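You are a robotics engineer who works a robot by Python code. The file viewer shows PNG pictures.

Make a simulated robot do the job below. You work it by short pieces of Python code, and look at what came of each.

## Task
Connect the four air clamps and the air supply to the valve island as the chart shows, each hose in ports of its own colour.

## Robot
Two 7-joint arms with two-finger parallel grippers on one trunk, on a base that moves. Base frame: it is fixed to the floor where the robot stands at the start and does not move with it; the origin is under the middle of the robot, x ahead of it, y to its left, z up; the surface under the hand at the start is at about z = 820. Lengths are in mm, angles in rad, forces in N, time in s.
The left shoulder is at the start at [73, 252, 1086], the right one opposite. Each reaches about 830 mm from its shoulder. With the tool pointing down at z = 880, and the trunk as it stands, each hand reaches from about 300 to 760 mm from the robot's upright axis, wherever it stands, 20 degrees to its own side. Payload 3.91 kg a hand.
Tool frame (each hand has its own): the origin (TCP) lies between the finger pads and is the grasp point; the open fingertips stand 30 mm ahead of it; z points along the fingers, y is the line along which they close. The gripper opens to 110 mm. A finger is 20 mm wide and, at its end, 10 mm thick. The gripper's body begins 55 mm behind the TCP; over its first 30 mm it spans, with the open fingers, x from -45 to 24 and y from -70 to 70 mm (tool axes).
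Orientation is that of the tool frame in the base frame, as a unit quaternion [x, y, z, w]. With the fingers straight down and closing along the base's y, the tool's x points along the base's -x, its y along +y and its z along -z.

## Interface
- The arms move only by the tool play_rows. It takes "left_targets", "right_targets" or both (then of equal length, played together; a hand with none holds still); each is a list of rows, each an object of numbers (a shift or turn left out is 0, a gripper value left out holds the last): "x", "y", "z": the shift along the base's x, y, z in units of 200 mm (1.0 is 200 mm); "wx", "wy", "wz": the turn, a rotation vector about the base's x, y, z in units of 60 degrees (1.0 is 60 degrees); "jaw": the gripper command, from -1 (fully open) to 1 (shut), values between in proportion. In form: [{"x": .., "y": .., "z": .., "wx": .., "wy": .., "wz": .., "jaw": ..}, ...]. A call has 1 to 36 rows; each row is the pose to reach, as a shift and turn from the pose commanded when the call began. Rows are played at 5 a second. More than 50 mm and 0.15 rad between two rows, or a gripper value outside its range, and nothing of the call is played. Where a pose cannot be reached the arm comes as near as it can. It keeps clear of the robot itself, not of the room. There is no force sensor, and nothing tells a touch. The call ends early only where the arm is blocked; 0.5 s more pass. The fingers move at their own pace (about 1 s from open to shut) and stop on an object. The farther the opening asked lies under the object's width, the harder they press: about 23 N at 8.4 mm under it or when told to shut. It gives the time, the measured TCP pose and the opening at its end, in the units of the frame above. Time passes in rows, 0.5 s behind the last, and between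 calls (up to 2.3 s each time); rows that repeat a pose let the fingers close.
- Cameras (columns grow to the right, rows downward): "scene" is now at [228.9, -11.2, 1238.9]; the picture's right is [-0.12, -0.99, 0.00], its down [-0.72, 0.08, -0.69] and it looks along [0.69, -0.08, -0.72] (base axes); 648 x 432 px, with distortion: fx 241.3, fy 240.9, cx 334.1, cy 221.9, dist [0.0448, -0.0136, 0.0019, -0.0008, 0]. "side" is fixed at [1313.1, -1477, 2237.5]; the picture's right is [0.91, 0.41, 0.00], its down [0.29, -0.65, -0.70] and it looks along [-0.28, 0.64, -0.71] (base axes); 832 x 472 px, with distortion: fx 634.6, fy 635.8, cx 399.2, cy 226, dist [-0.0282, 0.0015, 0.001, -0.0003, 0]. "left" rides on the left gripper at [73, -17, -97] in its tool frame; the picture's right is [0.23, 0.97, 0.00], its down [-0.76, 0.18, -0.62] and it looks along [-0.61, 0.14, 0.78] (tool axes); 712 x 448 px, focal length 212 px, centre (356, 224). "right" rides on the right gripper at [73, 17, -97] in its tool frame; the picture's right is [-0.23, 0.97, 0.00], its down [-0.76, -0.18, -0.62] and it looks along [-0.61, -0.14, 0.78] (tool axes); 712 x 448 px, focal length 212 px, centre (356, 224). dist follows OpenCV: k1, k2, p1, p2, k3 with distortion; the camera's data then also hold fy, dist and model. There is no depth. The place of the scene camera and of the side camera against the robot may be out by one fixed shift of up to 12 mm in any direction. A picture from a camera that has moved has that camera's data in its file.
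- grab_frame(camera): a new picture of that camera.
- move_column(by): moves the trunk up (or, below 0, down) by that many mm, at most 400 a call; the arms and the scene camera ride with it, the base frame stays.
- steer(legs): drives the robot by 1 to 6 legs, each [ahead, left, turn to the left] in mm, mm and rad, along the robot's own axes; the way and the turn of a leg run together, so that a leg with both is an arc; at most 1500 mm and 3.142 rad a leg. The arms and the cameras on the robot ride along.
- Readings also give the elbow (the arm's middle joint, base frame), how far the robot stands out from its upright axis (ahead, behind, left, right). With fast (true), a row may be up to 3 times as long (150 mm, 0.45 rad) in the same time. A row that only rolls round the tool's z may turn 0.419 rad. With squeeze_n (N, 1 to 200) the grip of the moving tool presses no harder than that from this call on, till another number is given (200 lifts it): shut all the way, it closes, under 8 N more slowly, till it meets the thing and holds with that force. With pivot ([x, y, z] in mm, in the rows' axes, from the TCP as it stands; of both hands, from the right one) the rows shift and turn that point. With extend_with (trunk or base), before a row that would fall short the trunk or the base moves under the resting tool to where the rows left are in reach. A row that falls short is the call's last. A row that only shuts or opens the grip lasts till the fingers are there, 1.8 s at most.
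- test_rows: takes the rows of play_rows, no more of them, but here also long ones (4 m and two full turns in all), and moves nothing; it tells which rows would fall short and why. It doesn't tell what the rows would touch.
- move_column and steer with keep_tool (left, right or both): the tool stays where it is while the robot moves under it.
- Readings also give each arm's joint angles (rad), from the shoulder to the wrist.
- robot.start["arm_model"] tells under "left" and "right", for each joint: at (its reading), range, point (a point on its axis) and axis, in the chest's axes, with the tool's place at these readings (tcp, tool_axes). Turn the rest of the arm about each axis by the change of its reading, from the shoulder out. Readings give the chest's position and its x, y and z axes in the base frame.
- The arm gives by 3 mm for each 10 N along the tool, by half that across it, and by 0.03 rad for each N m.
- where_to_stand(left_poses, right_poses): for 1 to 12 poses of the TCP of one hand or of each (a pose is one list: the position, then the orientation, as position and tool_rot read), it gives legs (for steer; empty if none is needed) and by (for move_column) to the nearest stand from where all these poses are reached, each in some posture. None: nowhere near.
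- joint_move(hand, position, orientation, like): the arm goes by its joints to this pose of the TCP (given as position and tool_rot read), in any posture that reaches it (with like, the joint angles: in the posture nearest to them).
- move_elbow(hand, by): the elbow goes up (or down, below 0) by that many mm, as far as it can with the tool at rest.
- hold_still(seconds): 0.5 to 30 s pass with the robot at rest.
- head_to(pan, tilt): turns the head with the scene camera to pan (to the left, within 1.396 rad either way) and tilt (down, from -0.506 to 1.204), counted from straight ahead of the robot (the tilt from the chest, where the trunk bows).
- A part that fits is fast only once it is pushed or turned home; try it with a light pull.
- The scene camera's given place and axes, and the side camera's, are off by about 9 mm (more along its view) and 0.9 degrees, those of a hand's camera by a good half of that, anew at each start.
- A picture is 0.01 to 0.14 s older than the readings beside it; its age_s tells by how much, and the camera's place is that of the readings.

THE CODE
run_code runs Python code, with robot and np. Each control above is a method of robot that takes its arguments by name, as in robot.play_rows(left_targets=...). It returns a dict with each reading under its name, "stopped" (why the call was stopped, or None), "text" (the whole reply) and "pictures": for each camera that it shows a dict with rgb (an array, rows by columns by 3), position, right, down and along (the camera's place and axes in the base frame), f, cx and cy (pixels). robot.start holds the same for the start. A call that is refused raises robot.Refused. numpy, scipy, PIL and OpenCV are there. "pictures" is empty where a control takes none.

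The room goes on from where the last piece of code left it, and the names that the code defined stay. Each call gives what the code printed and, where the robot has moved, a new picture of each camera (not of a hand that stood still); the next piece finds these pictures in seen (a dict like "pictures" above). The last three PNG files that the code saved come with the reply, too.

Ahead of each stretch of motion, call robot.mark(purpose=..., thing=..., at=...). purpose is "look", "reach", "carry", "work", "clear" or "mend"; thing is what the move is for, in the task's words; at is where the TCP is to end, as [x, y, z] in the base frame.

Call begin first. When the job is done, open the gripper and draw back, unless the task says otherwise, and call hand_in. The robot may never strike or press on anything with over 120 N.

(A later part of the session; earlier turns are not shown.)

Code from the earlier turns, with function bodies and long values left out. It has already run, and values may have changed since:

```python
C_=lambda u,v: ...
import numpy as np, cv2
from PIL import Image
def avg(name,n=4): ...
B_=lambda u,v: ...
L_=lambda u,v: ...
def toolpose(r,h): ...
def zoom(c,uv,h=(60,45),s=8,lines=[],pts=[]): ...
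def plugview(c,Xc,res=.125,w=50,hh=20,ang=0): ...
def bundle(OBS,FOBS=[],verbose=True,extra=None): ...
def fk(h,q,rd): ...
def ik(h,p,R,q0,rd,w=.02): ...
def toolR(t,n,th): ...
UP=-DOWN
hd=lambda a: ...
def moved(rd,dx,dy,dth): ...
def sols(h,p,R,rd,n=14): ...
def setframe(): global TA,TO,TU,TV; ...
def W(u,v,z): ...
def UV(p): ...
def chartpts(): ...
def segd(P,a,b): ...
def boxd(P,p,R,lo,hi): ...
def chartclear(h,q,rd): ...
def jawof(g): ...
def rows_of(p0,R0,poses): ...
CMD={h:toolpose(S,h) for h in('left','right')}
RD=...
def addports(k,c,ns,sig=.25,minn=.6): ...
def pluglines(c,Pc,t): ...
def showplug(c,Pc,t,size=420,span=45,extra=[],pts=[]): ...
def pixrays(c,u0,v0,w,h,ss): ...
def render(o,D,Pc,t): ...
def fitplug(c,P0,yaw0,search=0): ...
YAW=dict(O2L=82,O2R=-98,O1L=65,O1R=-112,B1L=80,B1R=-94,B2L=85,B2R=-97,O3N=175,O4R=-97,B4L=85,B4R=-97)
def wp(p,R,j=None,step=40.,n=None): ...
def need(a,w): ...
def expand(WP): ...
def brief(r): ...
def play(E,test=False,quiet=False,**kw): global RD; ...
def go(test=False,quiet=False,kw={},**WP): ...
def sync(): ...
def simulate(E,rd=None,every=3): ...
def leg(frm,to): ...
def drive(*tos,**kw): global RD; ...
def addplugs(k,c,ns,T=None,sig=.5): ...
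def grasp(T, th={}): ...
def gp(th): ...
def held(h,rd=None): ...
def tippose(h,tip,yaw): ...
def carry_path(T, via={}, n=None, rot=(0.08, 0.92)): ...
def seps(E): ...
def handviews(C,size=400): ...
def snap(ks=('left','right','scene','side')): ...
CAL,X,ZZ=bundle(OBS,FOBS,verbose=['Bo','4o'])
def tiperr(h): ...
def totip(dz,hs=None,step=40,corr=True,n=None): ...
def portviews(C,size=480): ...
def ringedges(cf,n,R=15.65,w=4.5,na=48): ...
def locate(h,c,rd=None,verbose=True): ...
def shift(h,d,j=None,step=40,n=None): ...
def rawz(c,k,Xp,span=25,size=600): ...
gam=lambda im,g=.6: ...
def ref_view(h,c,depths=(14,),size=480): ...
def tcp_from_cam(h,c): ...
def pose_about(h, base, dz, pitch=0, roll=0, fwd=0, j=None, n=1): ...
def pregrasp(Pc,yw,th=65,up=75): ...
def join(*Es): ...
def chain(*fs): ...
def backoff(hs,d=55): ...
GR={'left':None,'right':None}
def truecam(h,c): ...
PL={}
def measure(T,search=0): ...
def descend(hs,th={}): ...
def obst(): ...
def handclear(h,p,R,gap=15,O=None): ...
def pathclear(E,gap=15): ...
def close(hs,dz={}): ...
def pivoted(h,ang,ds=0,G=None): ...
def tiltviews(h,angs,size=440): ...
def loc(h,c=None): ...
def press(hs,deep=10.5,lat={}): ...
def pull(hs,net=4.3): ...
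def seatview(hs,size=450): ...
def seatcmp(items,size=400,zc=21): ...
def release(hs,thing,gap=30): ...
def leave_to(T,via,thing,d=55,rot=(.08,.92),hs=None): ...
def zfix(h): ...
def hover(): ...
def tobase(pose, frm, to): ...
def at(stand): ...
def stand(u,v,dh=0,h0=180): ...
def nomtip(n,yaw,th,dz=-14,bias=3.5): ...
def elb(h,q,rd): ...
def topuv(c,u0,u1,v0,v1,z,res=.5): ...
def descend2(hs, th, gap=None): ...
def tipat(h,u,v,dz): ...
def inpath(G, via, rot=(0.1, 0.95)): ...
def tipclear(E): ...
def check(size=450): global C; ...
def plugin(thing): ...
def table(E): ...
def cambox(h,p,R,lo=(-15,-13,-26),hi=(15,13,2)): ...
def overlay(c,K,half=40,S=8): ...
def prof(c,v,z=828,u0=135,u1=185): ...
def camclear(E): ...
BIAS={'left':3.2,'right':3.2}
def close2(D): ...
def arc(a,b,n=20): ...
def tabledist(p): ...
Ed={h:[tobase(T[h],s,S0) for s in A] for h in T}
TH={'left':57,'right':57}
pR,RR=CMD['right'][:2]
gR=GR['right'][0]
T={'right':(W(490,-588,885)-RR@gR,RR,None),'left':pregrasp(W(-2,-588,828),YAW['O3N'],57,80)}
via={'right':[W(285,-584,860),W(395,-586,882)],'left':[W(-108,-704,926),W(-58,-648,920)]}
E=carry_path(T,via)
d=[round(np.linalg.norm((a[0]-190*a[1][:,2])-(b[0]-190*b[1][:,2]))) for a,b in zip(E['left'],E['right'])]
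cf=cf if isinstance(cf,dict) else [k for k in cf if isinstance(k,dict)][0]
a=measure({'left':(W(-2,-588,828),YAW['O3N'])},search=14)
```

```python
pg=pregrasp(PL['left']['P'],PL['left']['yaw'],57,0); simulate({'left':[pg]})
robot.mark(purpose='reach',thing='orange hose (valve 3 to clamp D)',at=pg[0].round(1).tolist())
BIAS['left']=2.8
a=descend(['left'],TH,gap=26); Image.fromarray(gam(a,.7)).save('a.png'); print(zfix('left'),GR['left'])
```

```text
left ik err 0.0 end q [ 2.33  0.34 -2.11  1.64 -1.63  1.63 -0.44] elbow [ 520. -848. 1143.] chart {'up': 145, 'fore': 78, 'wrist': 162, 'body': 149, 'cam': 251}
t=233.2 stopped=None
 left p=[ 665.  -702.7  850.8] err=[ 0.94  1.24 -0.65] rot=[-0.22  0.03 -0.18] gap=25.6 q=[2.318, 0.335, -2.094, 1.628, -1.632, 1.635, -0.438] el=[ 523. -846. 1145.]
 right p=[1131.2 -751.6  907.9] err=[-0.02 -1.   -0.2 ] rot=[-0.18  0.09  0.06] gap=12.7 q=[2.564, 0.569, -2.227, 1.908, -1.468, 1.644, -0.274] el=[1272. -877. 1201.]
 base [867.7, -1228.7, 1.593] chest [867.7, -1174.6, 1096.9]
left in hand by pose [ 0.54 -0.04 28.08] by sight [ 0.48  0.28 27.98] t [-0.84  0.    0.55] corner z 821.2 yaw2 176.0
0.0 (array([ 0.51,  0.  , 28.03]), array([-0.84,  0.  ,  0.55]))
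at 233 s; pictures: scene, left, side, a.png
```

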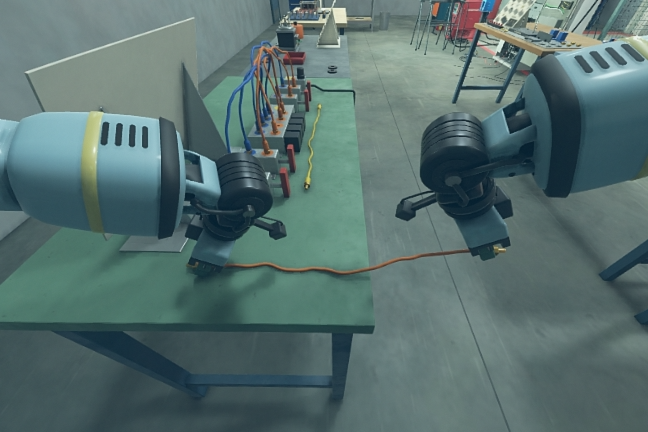

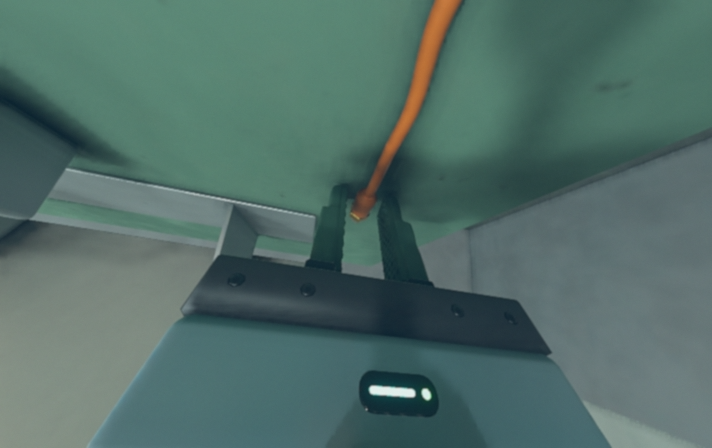

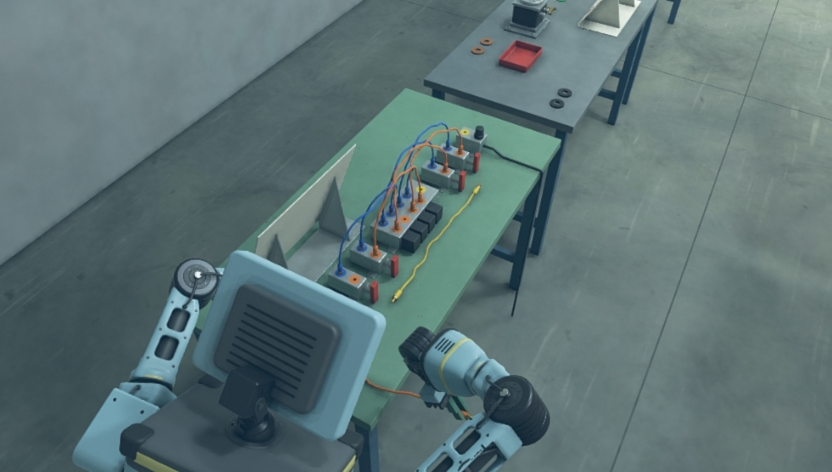

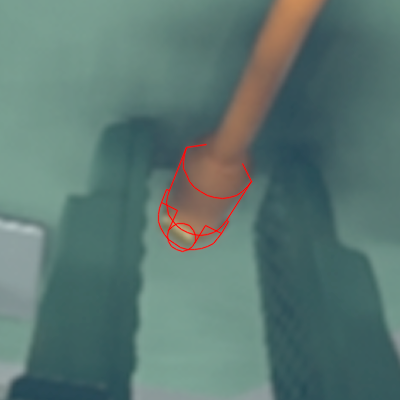

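```python
close2({'left':0.3*hd(PL['left']['yaw'])-UP*.3})
assert RD['left_finger_gap']<14.2
S4r=tuple(RD['robot x, y, heading']); S5=stand(690,-235,0); Sm=stand(705,-720,-5)
PORT={'left':'Do','right':'3o'}; YW={'left':TA+180-8,'right':TA+180}
TD={'left':tipat('left',165,-385,50),'right':tipat('right',165,-96,50)}
T={h:tobase(TD[h],S4r,S5) for h in TD}; print({h:UV(T[h][0]).round() for h in T})
via={'left':[W(0,-594,885),W(22,-596,938)],'right':[W(465,-585,915),W(405,-572,945)]}
E=carry_path(T,via,rot=(.08,.92)); seps(E); simulate(E); pathclear(E,13); camclear(E); play(E,test=True)
A=arc(S4r,Sm,14)+arc(Sm,S5,10); print(round(min(map(tabledist,A))))
Ed={h:[tobase(T[h],s,S4r) for s in A] for h in T}; pathclear(Ed,13); tipclear(Ed)
print([np.round(UV(p)[:2]).tolist() for p,R,j in Ed['left']][::3],[np.round(UV(p)[:2]).tolist() for p,R,j in Ed['right']][::3])
```

```text
left gap 12.6 [ 0.6   0.   27.62]
{'left': array([  49., -615.,  973.]), 'right': array([ 338., -577.,  972.])}
plug sep [499. 492. 480. 460. 429. 394. 358. 326. 299.] min wrist 266 min cam 245
left ik err 0.0 end q [ 2.19  0.85 -1.7   2.42 -2.59  1.4   1.56] elbow [ 380. -927. 1103.] chart {'up': 166, 'fore': 74, 'wrist': 118, 'body': 89, 'cam': 130}
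right ik err 0.0 end q [ 2.38  0.67 -1.9   2.38 -2.52  1.51  1.84] elbow [1298. -877. 1154.] chart {'up': 667, 'fore': 468, 'wrist': 417, 'body': 386, 'cam': 432}
left {'blocks': [130, 139, 182, 175], 'lever': [143, 147, 212, 193], 'knob': [898, 903, 952, 944], 'plugs': [145, 153, 196, 190]}
right {'blocks': [338, 360, 307, 320], 'lever': [309, 315, 268, 283], 'knob': [955, 953, 956, 978], 'plugs': [375, 400, 360, 369]}
left cam {'blocks': 171, 'lever': 168, 'knob': 922, 'plugs': 198}
right cam {'blocks': 323, 'lever': 285, 'knob': 964, 'plugs': 378}
18 rows: every row is in reach
381
Traceback (most recent call last):
  File "code114", line 10, in <module>
    Ed={h:[tobase(T[h],s,S4r) for s in A] for h in T}; pathclear(Ed,13); tipclear(Ed)
                                                       ~~~~~~~~~^^^^^^^
ValueError: not enough values to unpack (expected 3, got 2)
at 234 s; pictures: scene, left, side
```

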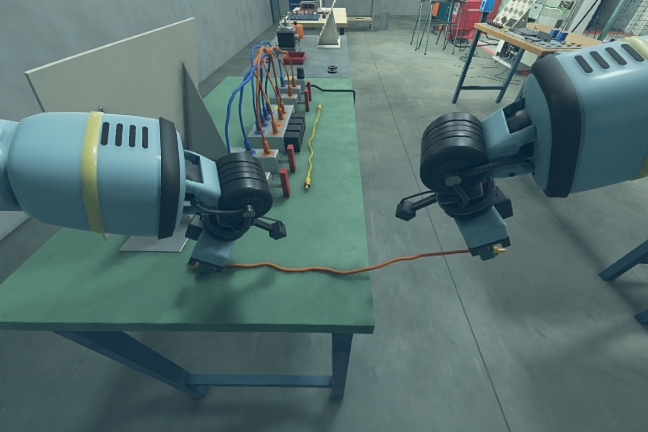

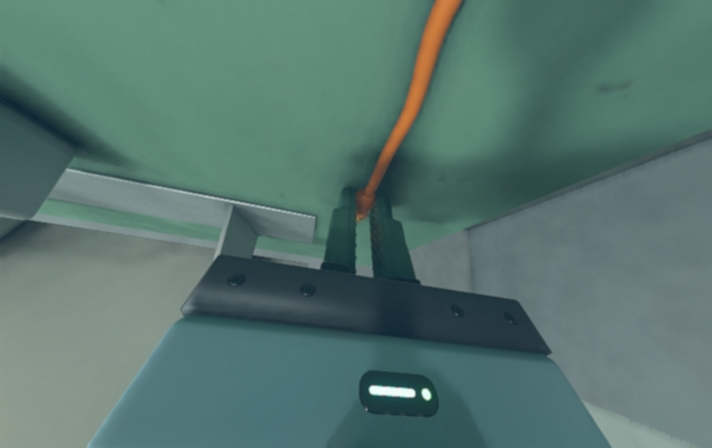

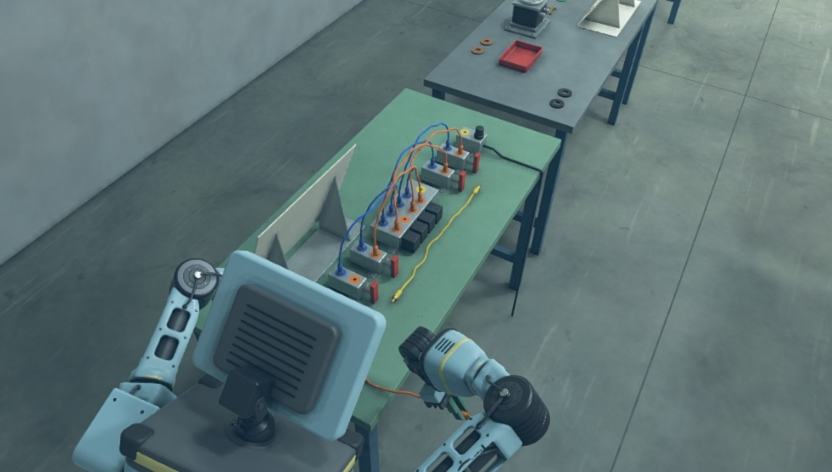

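```python
TD={'left':tipat('left',152,-385,50),'right':tipat('right',152,-96,50)}
T={h:tobase(TD[h],S4r,S5) for h in TD}
via={'left':[W(0,-592,885),W(22,-590,938)],'right':[W(465,-583,915),W(405,-565,945)]}
E=carry_path(T,via,rot=(.08,.92)); seps(E); simulate(E); play(E,test=True)
Ed={h:[tobase(T[h],s,S4r)[:2]+(None,) for s in A] for h in T}; pathclear(Ed,13); tipclear(Ed)
print([np.round(UV(p)[:2]).tolist() for p,R,j in Ed['left']][::3],[np.round(UV(p)[:2]).tolist() for p,R,j in Ed['right']][::3])
robot.mark(purpose='carry',thing='orange hose (valve 3 to clamp D)',at=tipat('right',48,-96,7)[0].round(1).tolist())
play(E)
drive(Sm,S5)
print(UV(np.array(list(RD['robot x, y, heading'][:2])+[0])),np.degrees(RD['robot x, y, heading'][2])-TA,{h:UV(CMD[h][0]+CMD[h][1]@(GR[h][0]+33*GR[h][1])).round() for h in CMD})
```

```text
plug sep [499. 492. 480. 460. 429. 394. 358. 326. 300.] min wrist 266 min cam 245
left ik err 0.0 end q [ 2.19  0.84 -1.7   2.38 -2.58  1.37  1.54] elbow [ 381. -925. 1102.] chart {'up': 166, 'fore': 74, 'wrist': 116, 'body': 88, 'cam': 127}
right ik err 0.0 end q [ 2.38  0.67 -1.9   2.34 -2.52  1.48  1.82] elbow [1298. -877. 1152.] chart {'up': 667, 'fore': 467, 'wrist': 412, 'body': 382, 'cam': 428}
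18 rows: every row is in reach
left {'blocks': [196, 226, 112, 139], 'lever': [144, 174, 63, 89], 'knob': [721, 737, 748, 747], 'plugs': [202, 232, 144, 163]}
right {'blocks': [160, 190, 87, 110], 'lever': [151, 181, 72, 98], 'knob': [435, 452, 463, 460], 'plugs': [184, 214, 104, 128]}
left plug to {'blocks': 93, 'lever': 40, 'knob': 760, 'plugs': 141}
right plug to {'blocks': 63, 'lever': 53, 'knob': 473, 'plugs': 97}
[[47.0, -603.0], [48.0, -667.0], [68.0, -729.0], [106.0, -781.0], [159.0, -819.0], [180.0, -779.0], [182.0, -632.0], [179.0, -486.0]] [[337.0, -564.0], [311.0, -542.0], [281.0, -528.0], [247.0, -525.0], [214.0, -532.0], [203.0, -488.0], [196.0, -341.0], [185.0, -194.0]]
t=238.0 stopped=None
 left p=[ 704.7 -717.4  973.8] err=[1.66 0.08 1.25] rot=[ 0.2   0.19 -0.27] gap=12.5 q=[2.271, 0.829, -1.784, 2.377, -2.574, 1.346, 1.593] el=[ 385. -923. 1118.]
 right p=[ 995.8 -713.2  970.2] err=[ 0.57 -2.35 -1.68] rot=[-0.02  0.28  0.08] gap=12.7 q=[2.421, 0.663, -1.95, 2.349, -2.524, 1.456, 1.859] el=[1294. -882. 1162.]
 base [867.7, -1228.7, 1.593] chest [866.6, -1173.0, 1094.8]
t=248.3 stopped=None
 left p=[ 844.3 -533.2  973.4] err=[0. 0. 0.] rot=[0. 0. 0.] gap=12.5 q=[2.271, 0.829, -1.784, 2.377, -2.573, 1.346, 1.592] el=[1009. -879. 1119.]
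 right p=[ 874.7 -244.7  970.3] err=[0. 0. 0.] rot=[0. 0. 0.] gap=12.7 q=[2.421, 0.663, -1.95, 2.349, -2.522, 1.454, 1.857] el=[1079.   33. 1163.]
 base [1367.2, -436.2, 3.045] chest [1318.4, -428.1, 1096.7]
[ 675.97 -249.69    0.  ] 180.7994002119517 {'left': array([ 144., -401.,  926.]), 'right': array([ 142., -114.,  923.])}
at 248 s; pictures: scene, right, left, side
```

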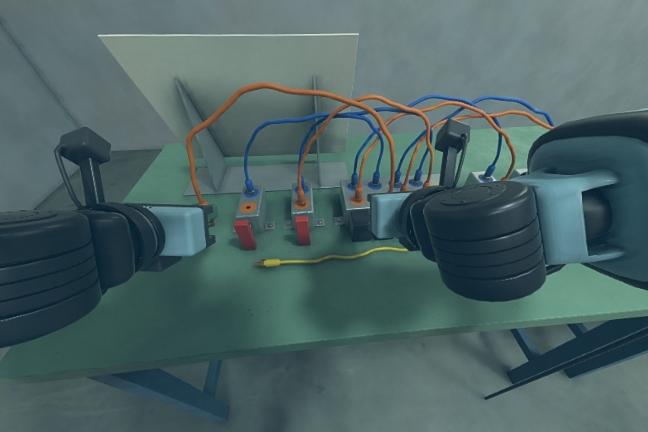

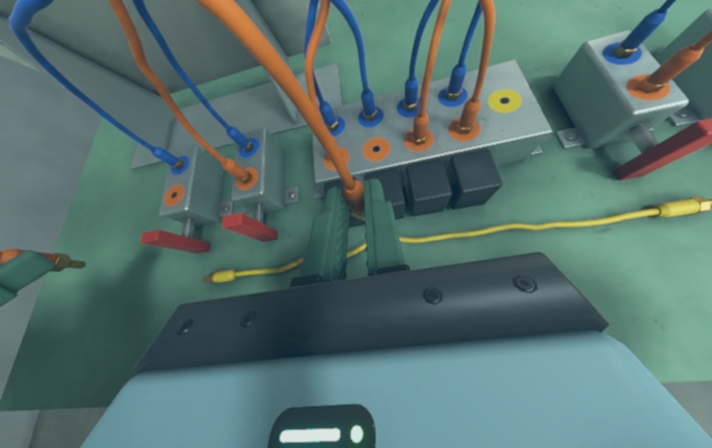

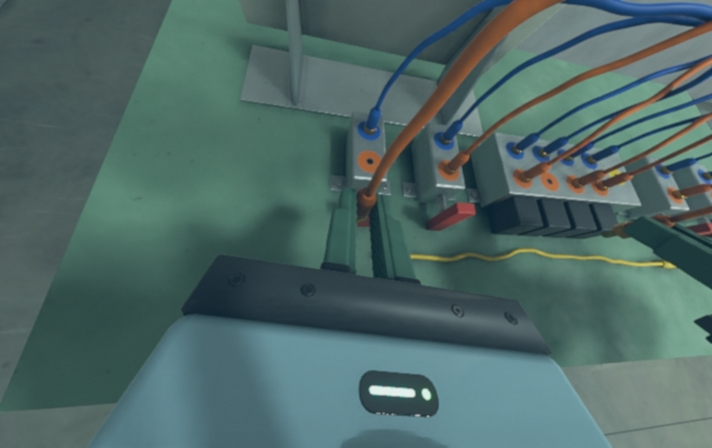

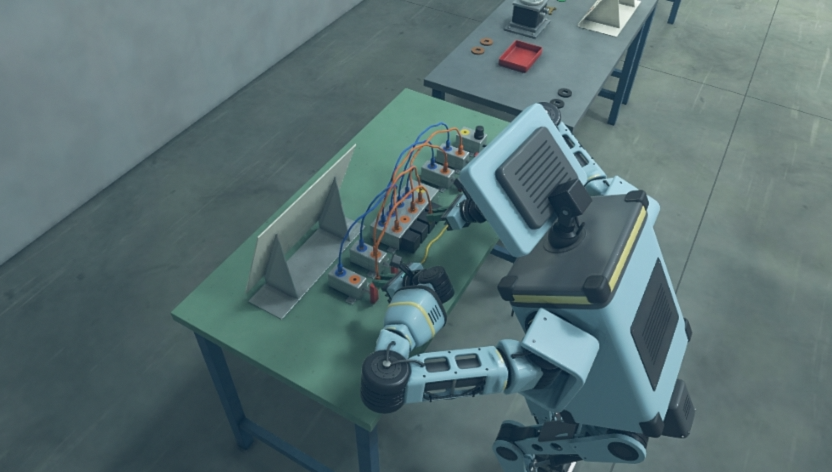

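```python
G={'left':[(112,-386,44),(80,-378,30),(56,-374,15)],'right':[(112,-101,36),(82,-96.5,22),(57,-95.8,12)]}
WP={h:[wp(*tipat(h,*g),None,38) for g in G[h]]+[wp(*tippose(h,X[PORT[h]]+UP*7,YW[h]),None,20)] for h in G}
E=expand(WP); simulate(E); pathclear(E,13); tipclear(E); play(E,test=True)
robot.mark(purpose='carry',thing='orange hose (valve 3 to clamp D)',at=E['right'][-1][0].round(1).tolist())
play(E); check()
```

```text
left ik err 0.0 end q [ 2.17  0.65 -1.81  1.99 -2.64  1.13  1.54] elbow [ 978. -828. 1097.] chart {'up': 379, 'fore': 273, 'wrist': 235, 'body': 224, 'cam': 193}
right ik err 0.0 end q [ 2.33  0.64 -2.01  2.01 -2.61  1.2   1.75] elbow [1066.   29. 1135.] chart {'up': 457, 'fore': 288, 'wrist': 240, 'body': 234, 'cam': 204}
left {'blocks': [85, 115, 30, 44], 'lever': [34, 63, 33, 32], 'knob': [691, 703, 731, 727], 'plugs': [94, 124, 34, 58]}
right {'blocks': [57, 83, 29, 43], 'lever': [93, 112, 140, 136], 'knob': [406, 416, 455, 447], 'plugs': [73, 103, 25, 25]}
left plug to {'blocks': 5, 'lever': 19, 'knob': 743, 'plugs': 36}
right plug to {'blocks': 4, 'lever': 148, 'knob': 467, 'plugs': 36}
4 rows: every row is in reach
t=249.6 stopped=None
 left p=[ 749.7 -496.1  930.6] err=[-2.67 -1.32  1.14] rot=[-0.21  0.16 -0.06] gap=12.5 q=[2.168, 0.66, -1.81, 1.99, -2.639, 1.131, 1.529] el=[ 976. -830. 1097.]
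 right p=[ 784.4 -217.9  928.5] err=[ 1.4  -1.36 -0.28] rot=[-0.21 -0.08  0.19] gap=12.8 q=[2.32, 0.648, -2.002, 2.021, -2.615, 1.197, 1.751] el=[1066.   32. 1136.]
 base [1367.2, -436.1, 3.045] chest [1318.4, -428.8, 1097.2]
left true-cmd [-0.93 -1.24  0.38]  tip [-1.   -1.46  7.39] gap 12.5
right true-cmd [ 1.6  -0.25  0.24]  tip [ 1.82 -0.38  7.12] gap 12.8
at 250 s; pictures: scene, right, left, side, a.png
```

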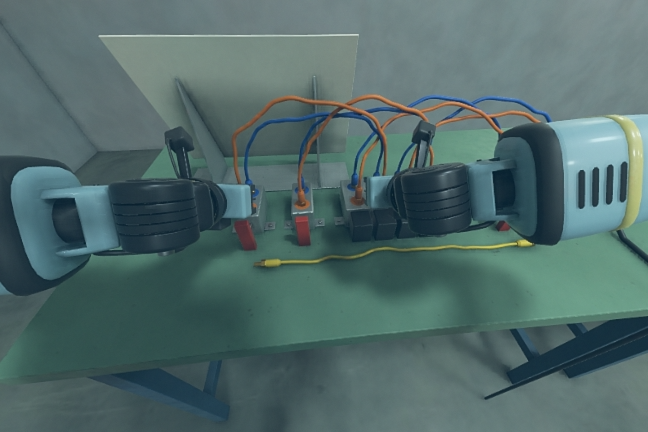

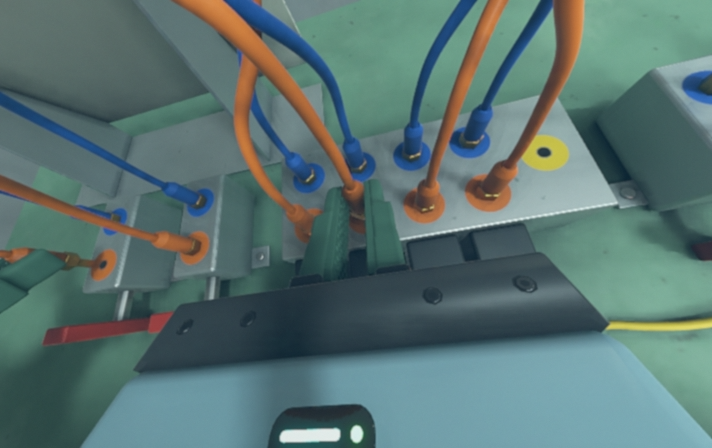

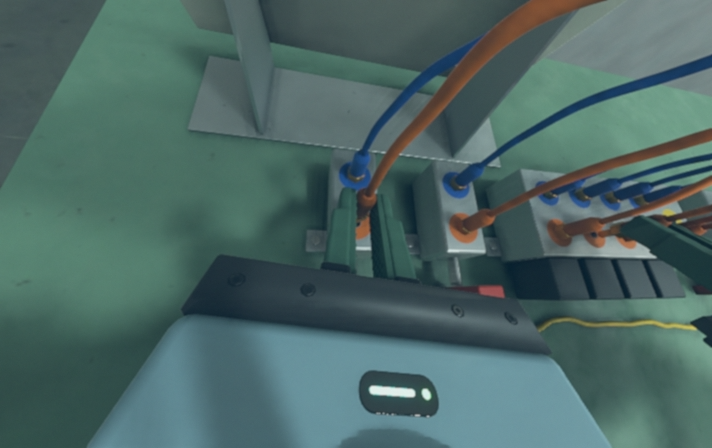

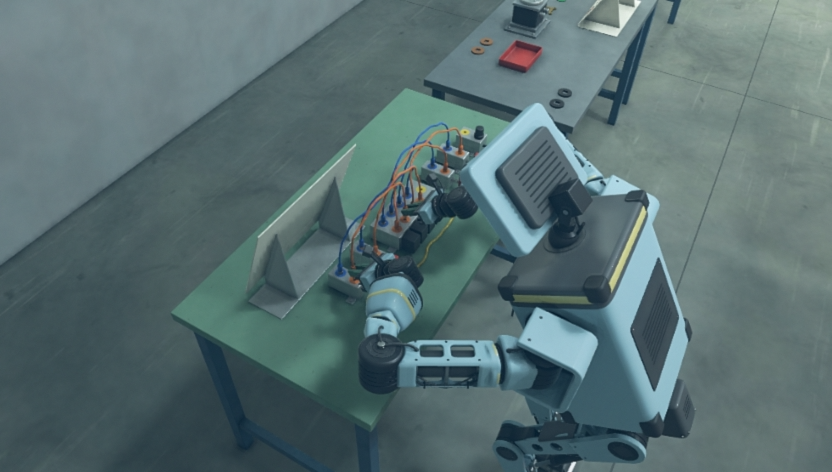

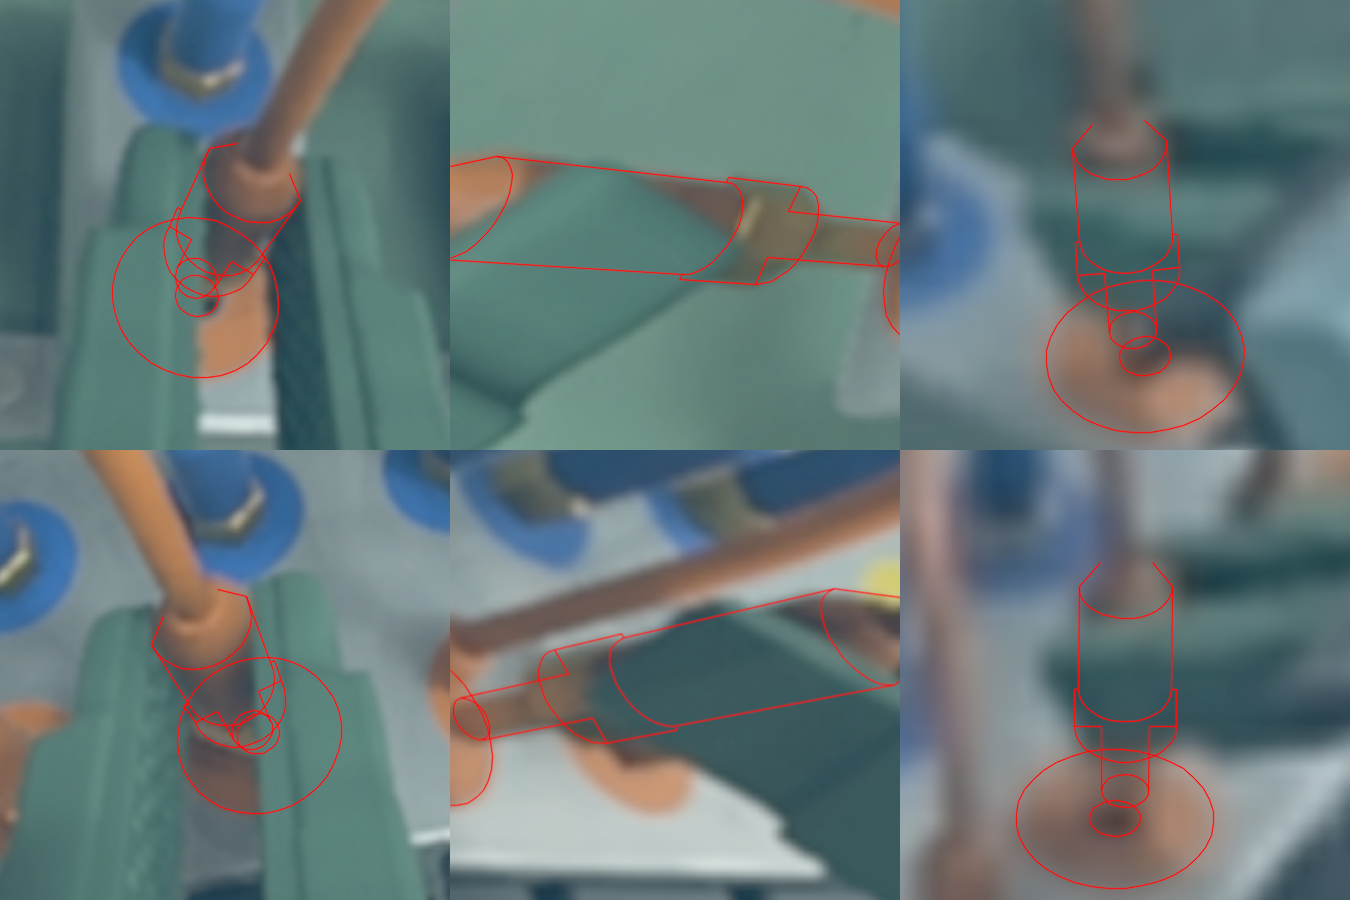

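```python
plugin('orange hose (valve 3 to clamp D)')
C={k:avg(k,6) for k in ('left','right')}
Image.fromarray(seatcmp([('right',C['right'],'Do'),('left',C['left'],'3o'),('right',C['right'],'Co')],420,20)).save('b.png')
```

```text
left pressed: tip [  0.69   0.56 -13.43] lag 8.4 gap 12.5 q5 -2.707
right pressed: tip [ -0.05   0.29 -12.23] lag 9.6 gap 12.7 q5 -2.676
left pulled: tip [  0.75   0.46 -13.37] rise 0.07 lag -4.0 gap 12.5
right pulled: tip [  0.42   0.27 -12.17] rise 0.05 lag -4.0 gap 12.7
True
at 253 s; pictures: scene, right, left, side, a.png, b.png
```

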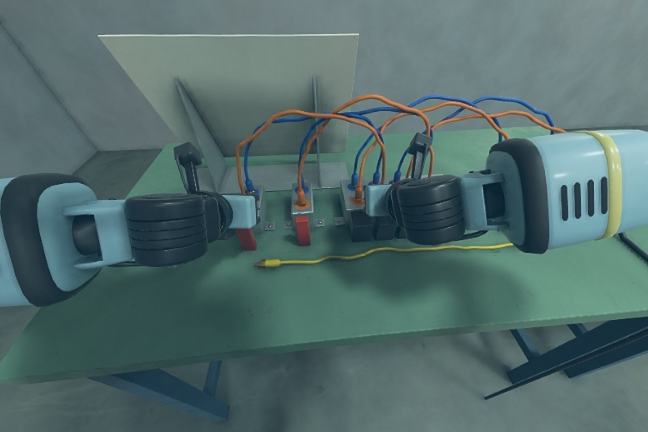

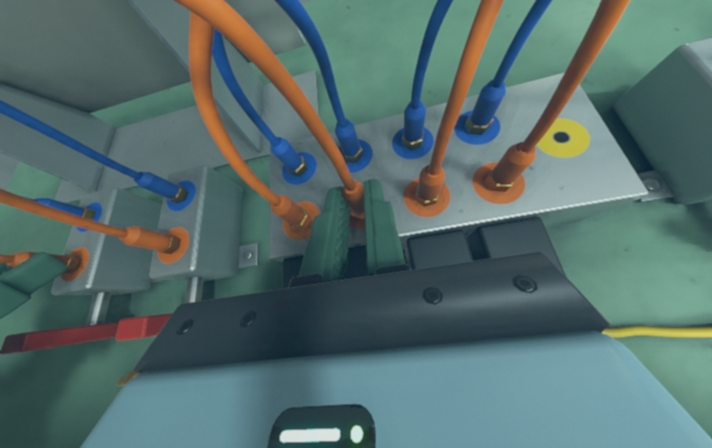

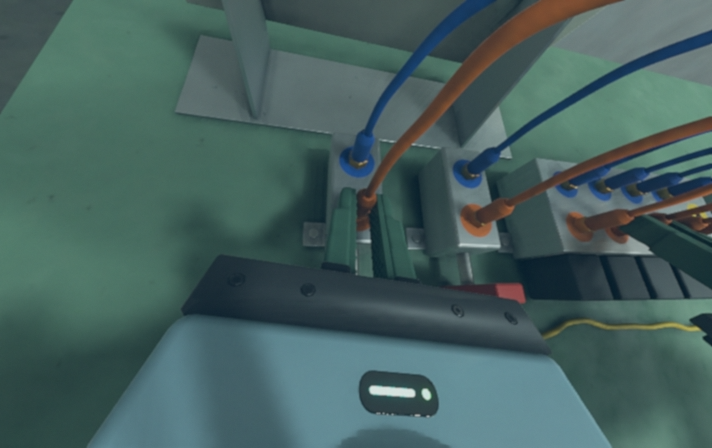

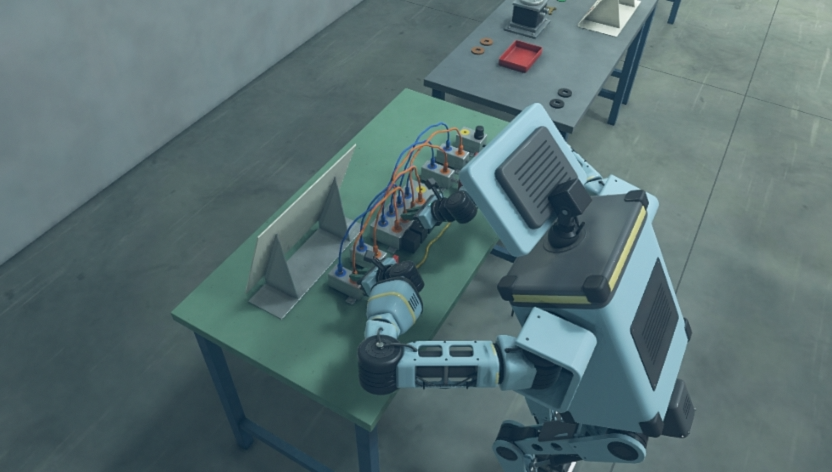

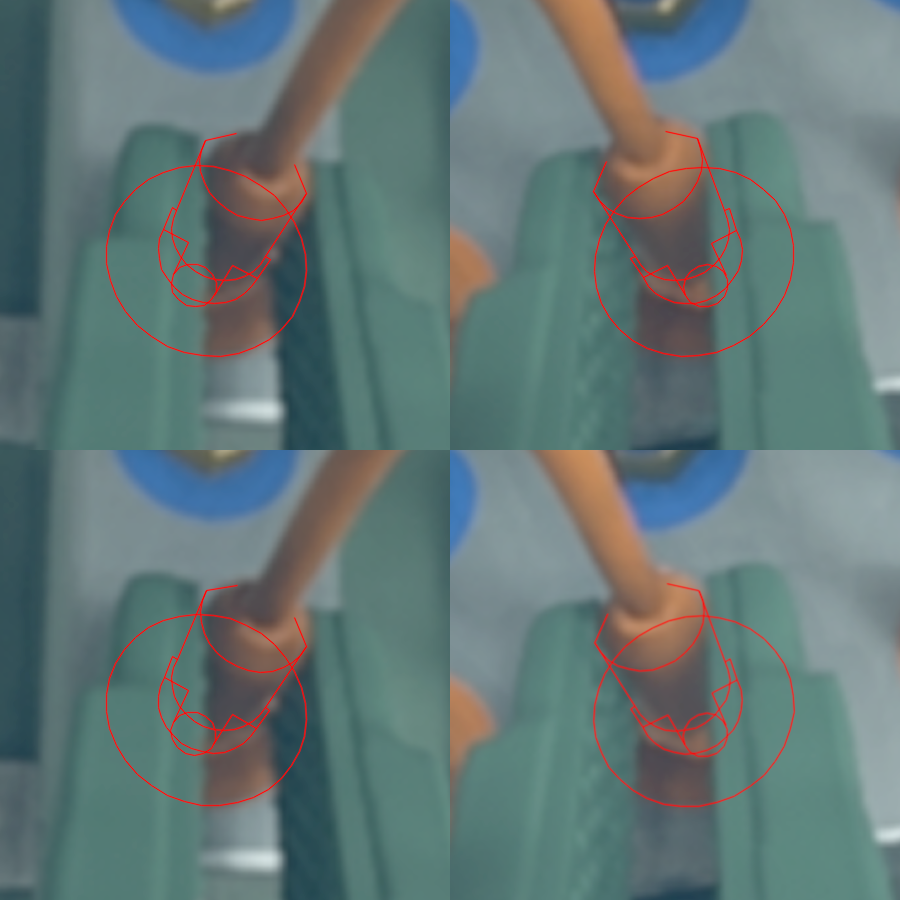

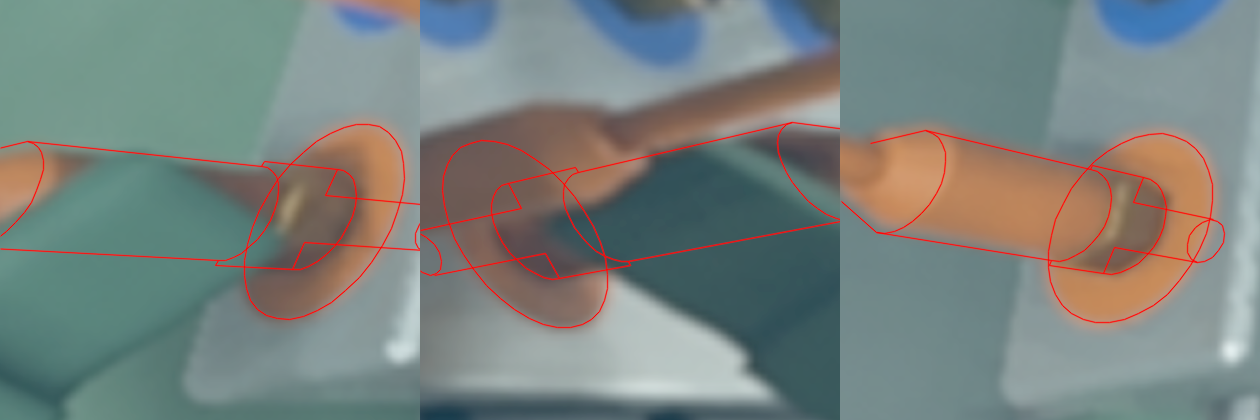

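```python
release(['left','right'],'orange hose (valve 3 to clamp D)',gap=26)
X['YL']=W(159,186,828); O=obst()
for th in (57,60,63,66):
    p,R,j=pregrasp(X['YL'],YAW['YL'],th,0); p=p-3.3*hd(YAW['YL']); q,e=ik('right',p,R,np.array([2.43,1.15,-2.24,1.9,-2.,1.62,-.75]),RD)[:2]; print('YL',th,handclear('right',p,R,26,O),np.round(q,2))
for v in (-60,-30,0):
    p,R,j=pregrasp(W(160,v,828),YAW['YR'],58,0); print('YR',v,handclear('left',p,R,26,O)); camclear({'left':[(p,R,j)]})
for vs in (40,100,200):
    rd=at(stand(680,vs))
    for yaw in (60,70,80):
        p,R=nomtip('air',yaw,63); q,e=ik('right',p,R,np.array([1.9,.85,-1.52,1.41,-.97,.56,-.85]),rd)[:2]; hc=handclear('right',p,R,26,O); print(vs,'air',yaw,hc['knob'],hc['blocks'],np.round(e,2),np.round(q,2))
    for yaw in (0,8):
        p,R=nomtip('Vair',yaw,58); q,e=ik('left',p,R,np.array([2.2,.45,-1.9,1.85,-2.6,1.3,1.7]),rd)[:2]; hc=handclear('left',p,R,24,O); print(vs,'Vair',yaw,hc['plugs'],hc['lever'],hc['blocks'],np.round(e,2),np.round(q,2))
```

```text
YL 57 {'blocks': [29, 47, 69, 59], 'lever': [9, 39, 18, 10], 'knob': [196, 212, 193, 200], 'plugs': [34, 46, 85, 73]} [ 2.36  0.9  -2.15  1.74 -1.87  1.6  -0.71]
YL 60 {'blocks': [30, 52, 69, 59], 'lever': [8, 38, 18, 10], 'knob': [192, 206, 193, 199], 'plugs': [34, 45, 85, 73]} [ 2.36  0.93 -2.14  1.74 -1.84  1.57 -0.73]
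YL 63 {'blocks': [30, 56, 69, 59], 'lever': [8, 38, 18, 10], 'knob': [188, 200, 194, 198], 'plugs': [34, 44, 85, 73]} [ 2.37  0.95 -2.13  1.73 -1.81  1.54 -0.76]
YL 66 {'blocks': [31, 59, 70, 59], 'lever': [8, 38, 18, 10], 'knob': [183, 195, 195, 198], 'plugs': [34, 44, 85, 73]} [ 2.37  0.97 -2.11  1.73 -1.78  1.52 -0.79]
YR -60 {'blocks': [16, 38, 25, 13], 'lever': [142, 123, 180, 168], 'knob': [361, 336, 422, 390], 'plugs': [35, 40, 86, 74]}
left cam {'blocks': 47, 'lever': 66, 'knob': 288, 'plugs': 93}
YR -30 {'blocks': [19, 41, 25, 13], 'lever': [112, 96, 169, 139], 'knob': [331, 306, 392, 360], 'plugs': [35, 43, 87, 74]}
left cam {'blocks': 60, 'lever': 38, 'knob': 259, 'plugs': 86}
YR 0 {'blocks': [21, 41, 25, 13], 'lever': [83, 71, 139, 109], 'knob': [301, 276, 363, 331], 'plugs': [35, 51, 85, 75]}
left cam {'blocks': 57, 'lever': 12, 'knob': 230, 'plugs': 72}
40 air 60 [31, 61, 6, 0] [35, 65, 9, 21] 0.0 [ 1.77  0.98 -1.29  1.08 -0.67  0.99 -1.36]
40 air 70 [40, 70, 10, 2] [44, 74, 10, 21] 0.0 [ 1.81  0.84 -1.28  0.8  -0.65  1.28 -1.52]
40 air 80 [50, 80, 14, 6] [54, 84, 9, 21] 0.28 [ 1.92  0.55 -1.29  0.19 -0.7   1.68 -1.77]
40 Vair 0 [42, 72, 20, 12] [39, 54, 100, 84] [29, 51, 9, 22] 0.0 [ 2.14  0.18 -1.84  1.62 -2.6   1.31  1.73]
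40 Vair 8 [48, 75, 23, 15] [26, 36, 98, 76] [30, 54, 9, 22] 0.0 [ 2.13  0.11 -1.83  1.54 -2.57  1.43  1.79]
100 air 60 [31, 61, 6, 0] [35, 65, 9, 21] 0.0 [ 1.77  0.96 -1.32  1.24 -0.74  0.84 -1.23]
100 air 70 [40, 70, 10, 2] [44, 74, 10, 21] 0.0 [ 1.8   0.85 -1.3   1.02 -0.68  1.1  -1.41]
100 air 80 [50, 80, 14, 6] [54, 84, 9, 21] 0.0 [ 1.85  0.7  -1.29  0.7  -0.67  1.39 -1.57]
100 Vair 0 [42, 72, 20, 12] [39, 54, 100, 84] [29, 51, 9, 22] 0.0 [ 2.16  0.35 -1.88  1.75 -2.63  1.27  1.73]
100 Vair 8 [48, 75, 23, 15] [26, 36, 98, 76] [30, 54, 9, 22] 0.0 [ 2.15  0.28 -1.86  1.69 -2.59  1.4   1.8 ]
200 air 60 [31, 61, 6, 0] [35, 65, 9, 21] 0.0 [ 1.83  0.87 -1.43  1.41 -0.88  0.62 -1.  ]
200 air 70 [40, 70, 10, 2] [44, 74, 10, 21] 0.0 [ 1.81  0.79 -1.35  1.22 -0.77  0.87 -1.23]
200 air 80 [50, 80, 14, 6] [54, 84, 9, 21] 0.0 [ 1.83  0.68 -1.32  0.99 -0.71  1.13 -1.41]
200 Vair 0 [42, 72, 20, 12] [39, 54, 100, 84] [29, 51, 9, 22] 0.0 [ 2.2   0.63 -1.92  1.9  -2.68  1.15  1.68]
200 Vair 8 [48, 75, 23, 15] [26, 36, 98, 76] [30, 54, 9, 22] 0.0 [ 2.19  0.56 -1.91  1.86 -2.65  1.3   1.77]
at 254 s; pictures: scene, right, left, side
```

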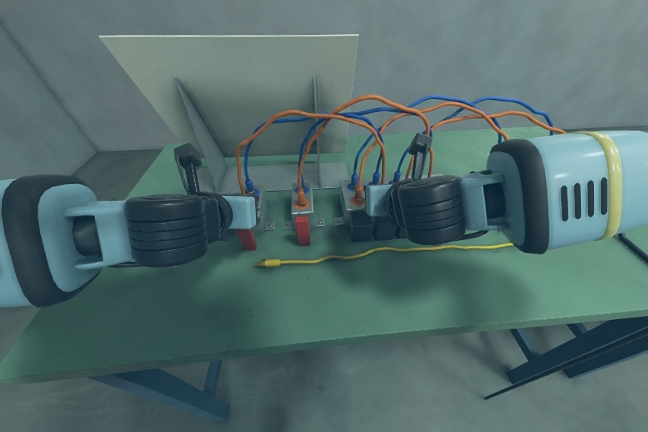

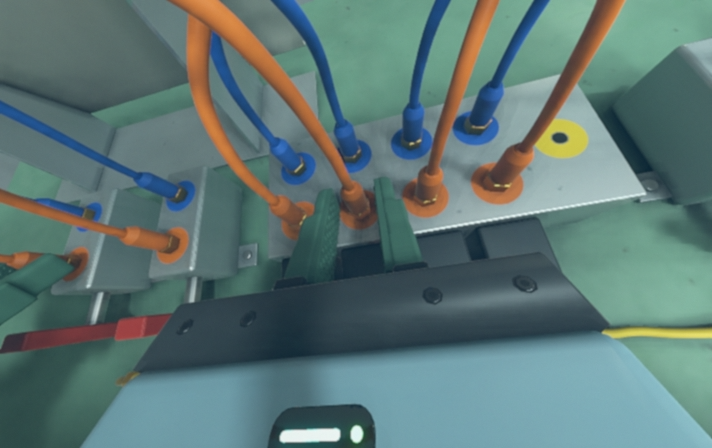

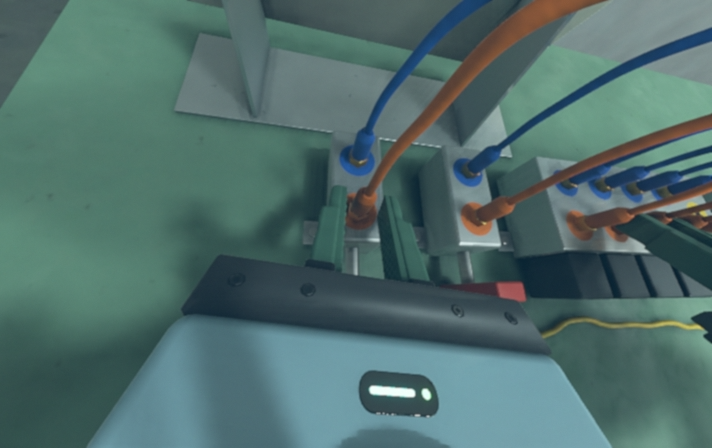

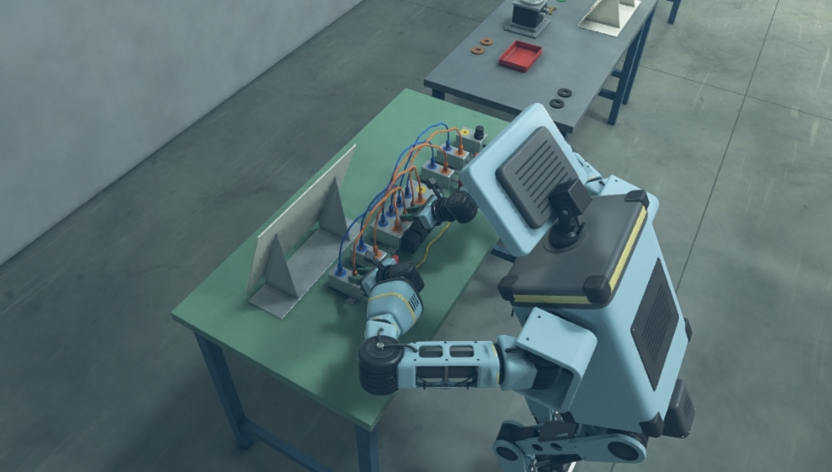

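```python
S5r=tuple(RD['robot x, y, heading']); S6=stand(672,175,0)
TH={'left':58,'right':62}
TD={'right':pregrasp(W(195,186,828),YAW['YL'],62,90)}
T={'right':tobase(TD['right'],S5r,S6),'left':(W(190,-520,965),CMD['left'][1],jawof(36))}
print({h:UV(T[h][0]).round() for h in T})
via={'left':[W(140,-440,945)],'right':[W(170,-140,935)]}
E=leave_to(T,via,'',d=60,rot=(.15,.95)); camclear(E); play(E,test=True)
for i in range(3,5): E['right'][i]=E['right'][i][:2]+(None,)
print([round(np.linalg.norm((a[0]-190*a[1][:,2])-(b[0]-190*b[1][:,2]))) for a,b in zip(E['left'],E['right'])])
print([np.round(UV(p+R@[73,17,-97])).tolist() for p,R,j in E['right']][::2])
A=arc(S5r,S6,12); Ed={h:[tobase(T[h],s,S5r) for s in A] for h in T}; pathclear(Ed,36); camclear(Ed)
```

```text
{'right': array([ 199., -255.,  942.]), 'left': array([ 190., -520.,  965.])}
right ik err 0.0 end q [ 2.41 -0.09 -1.88  1.36 -1.3   1.8  -0.22] elbow [1005. -202. 1176.] chart {'up': 324, 'fore': 229, 'wrist': 238, 'body': 231, 'cam': 231}
left ik err 0.0 end q [ 2.29  1.28 -1.84  2.47 -2.58  1.07  1.35] elbow [1124. -975. 1101.] chart {'up': 389, 'fore': 299, 'wrist': 266, 'body': 255, 'cam': 224}
right {'blocks': [99, 128, 47, 62], 'lever': [88, 115, 55, 59], 'knob': [415, 428, 444, 438], 'plugs': [100, 125, 37, 63]}
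left {'blocks': [134, 164, 52, 78], 'lever': [82, 112, 20, 34], 'knob': [702, 715, 726, 722], 'plugs': [123, 153, 39, 65]}
right cam {'blocks': 147, 'lever': 100, 'knob': 455, 'plugs': 126}
left cam {'blocks': 160, 'lever': 129, 'knob': 771, 'plugs': 127}
22 rows: every row is in reach
[303, 305, 308, 310, 312, 316, 324, 330, 335, 338, 339, 337, 334, 328, 320, 310, 300, 289, 277, 265, 254, 251]
[[126.0, -79.0, 1033.0], [162.0, -79.0, 1056.0], [174.0, -83.0, 1058.0], [178.0, -95.0, 1066.0], [174.0, -118.0, 1075.0], [171.0, -148.0, 1077.0], [169.0, -186.0, 1072.0], [167.0, -230.0, 1060.0], [168.0, -276.0, 1042.0], [172.0, -320.0, 1020.0], [181.0, -356.0, 996.0]]
right {'blocks': [110, 134, 66, 78], 'lever': [83, 108, 51, 56], 'knob': [214, 238, 197, 207], 'plugs': [92, 112, 112, 105]}
left {'blocks': [153, 183, 82, 106], 'lever': [138, 168, 61, 86], 'knob': [438, 458, 441, 443], 'plugs': [178, 208, 100, 126]}
right cam {'blocks': 122, 'lever': 99, 'knob': 325, 'plugs': 125}
left cam {'blocks': 226, 'lever': 202, 'knob': 521, 'plugs': 221}
at 254 s; pictures: scene, side
```

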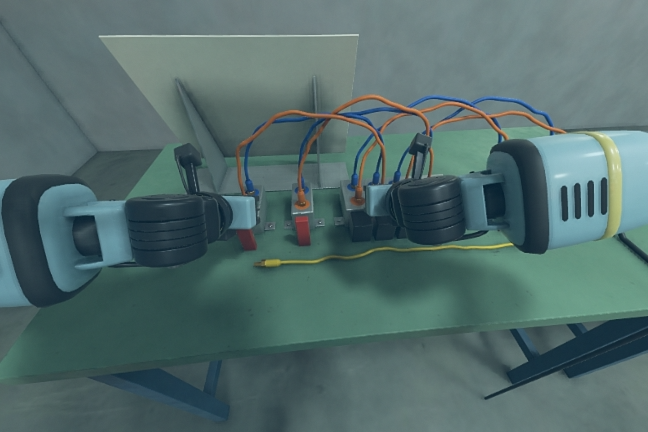

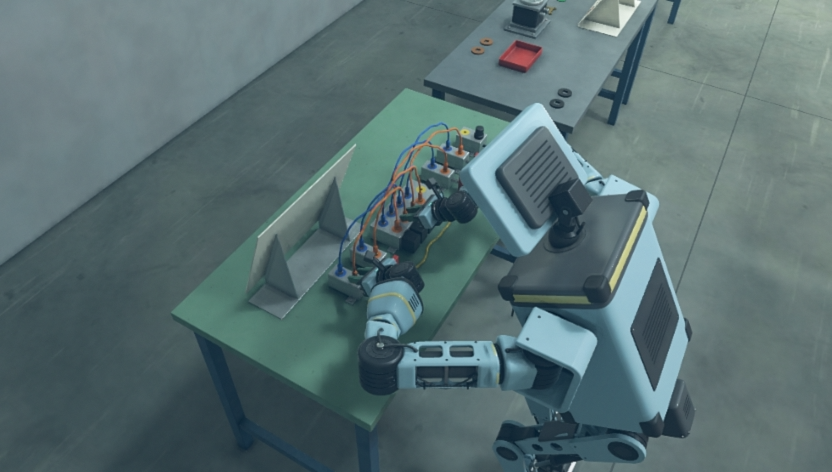

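```python
T['left']=(W(165,-500,960),CMD['left'][1],jawof(36)); via['left']=[W(122,-432,942)]
E=leave_to(T,via,'',d=60,rot=(.15,.95)); play(E,test=True)
for i in range(3,5): E['right'][i]=E['right'][i][:2]+(None,)
d=min(round(np.linalg.norm((a[0]-190*a[1][:,2])-(b[0]-190*b[1][:,2]))) for a,b in zip(E['left'],E['right'])); print(d); assert d>200
robot.mark(purpose='reach',thing='yellow hose (air supply to valve island)',at=TD['right'][0].round(1).tolist())
play(E); drive(S6)
print(UV(np.array(list(RD['robot x, y, heading'][:2])+[0])),np.degrees(RD['robot x, y, heading'][2])-TA,{h:UV(CMD[h][0]).round() for h in CMD})
a=measure({'right':(X['YL'],YAW['YL'])},search=6); Image.fromarray(gam(a,.7)).save('a.png'); print(UV(PL['right']['P']))
```

```text
right ik err 0.0 end q [ 2.41 -0.09 -1.88  1.36 -1.3   1.8  -0.22] elbow [1005. -202. 1176.] chart {'up': 324, 'fore': 229, 'wrist': 238, 'body': 231, 'cam': 231}
left ik err 0.0 end q [ 2.27  1.17 -1.84  2.39 -2.6   1.08  1.4 ] elbow [1090. -956. 1105.] chart {'up': 389, 'fore': 299, 'wrist': 266, 'body': 255, 'cam': 224}
right {'blocks': [99, 128, 47, 62], 'lever': [88, 115, 55, 59], 'knob': [415, 428, 444, 438], 'plugs': [100, 125, 37, 63]}
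left {'blocks': [134, 164, 52, 78], 'lever': [82, 112, 20, 34], 'knob': [702, 715, 726, 722], 'plugs': [123, 153, 39, 65]}
22 rows: every row is in reach
221
t=258.7 stopped=None
 left p=[ 831.8 -629.7  960.7] err=[ 0.07 -1.09  0.7 ] rot=[-0.04 -0.17  0.1 ] gap=35.8 q=[2.246, 1.175, -1.813, 2.395, -2.594, 1.087, 1.384] el=[1090. -955. 1100.]
 right p=[ 892.7 -390.9  938.8] err=[ 0.25 -2.   -3.63] rot=[ 0.17 -0.41  0.25] gap=35.9 q=[2.442, -0.108, -1.936, 1.347, -1.248, 1.758, -0.236] el=[1006. -208. 1185.]
 base [1367.2, -436.1, 3.045] chest [1317.3, -428.4, 1096.0]
t=262.7 stopped=None
 left p=[ 873.3 -213.9  960.6] err=[0. 0. 0.] rot=[0. 0. 0.] gap=35.8 q=[2.246, 1.176, -1.813, 2.396, -2.595, 1.087, 1.384] el=[1127. -546. 1099.]
 right p=[935.9  25.8 940.7] err=[0. 0. 0.] rot=[0. 0. 0.] gap=35.9 q=[2.443, -0.106, -1.934, 1.351, -1.248, 1.758, -0.232] el=[1053.  206. 1183.]
 base [1415.1, -22.5, 3.031] chest [1360.5, -19.1, 1097.0]
[677.94 166.77   0.  ] 179.99725929876857 {'left': array([161., -83., 961.]), 'right': array([196., 162., 941.])}
right plug [900.36  51.62 828.  ] off [-1.09 -2.24] yaw 83.6 true-cmd [-0.32 -0.5   0.03]
[158.16 183.65 828.  ]
at 263 s; pictures: scene, right, left, side, a.png
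```

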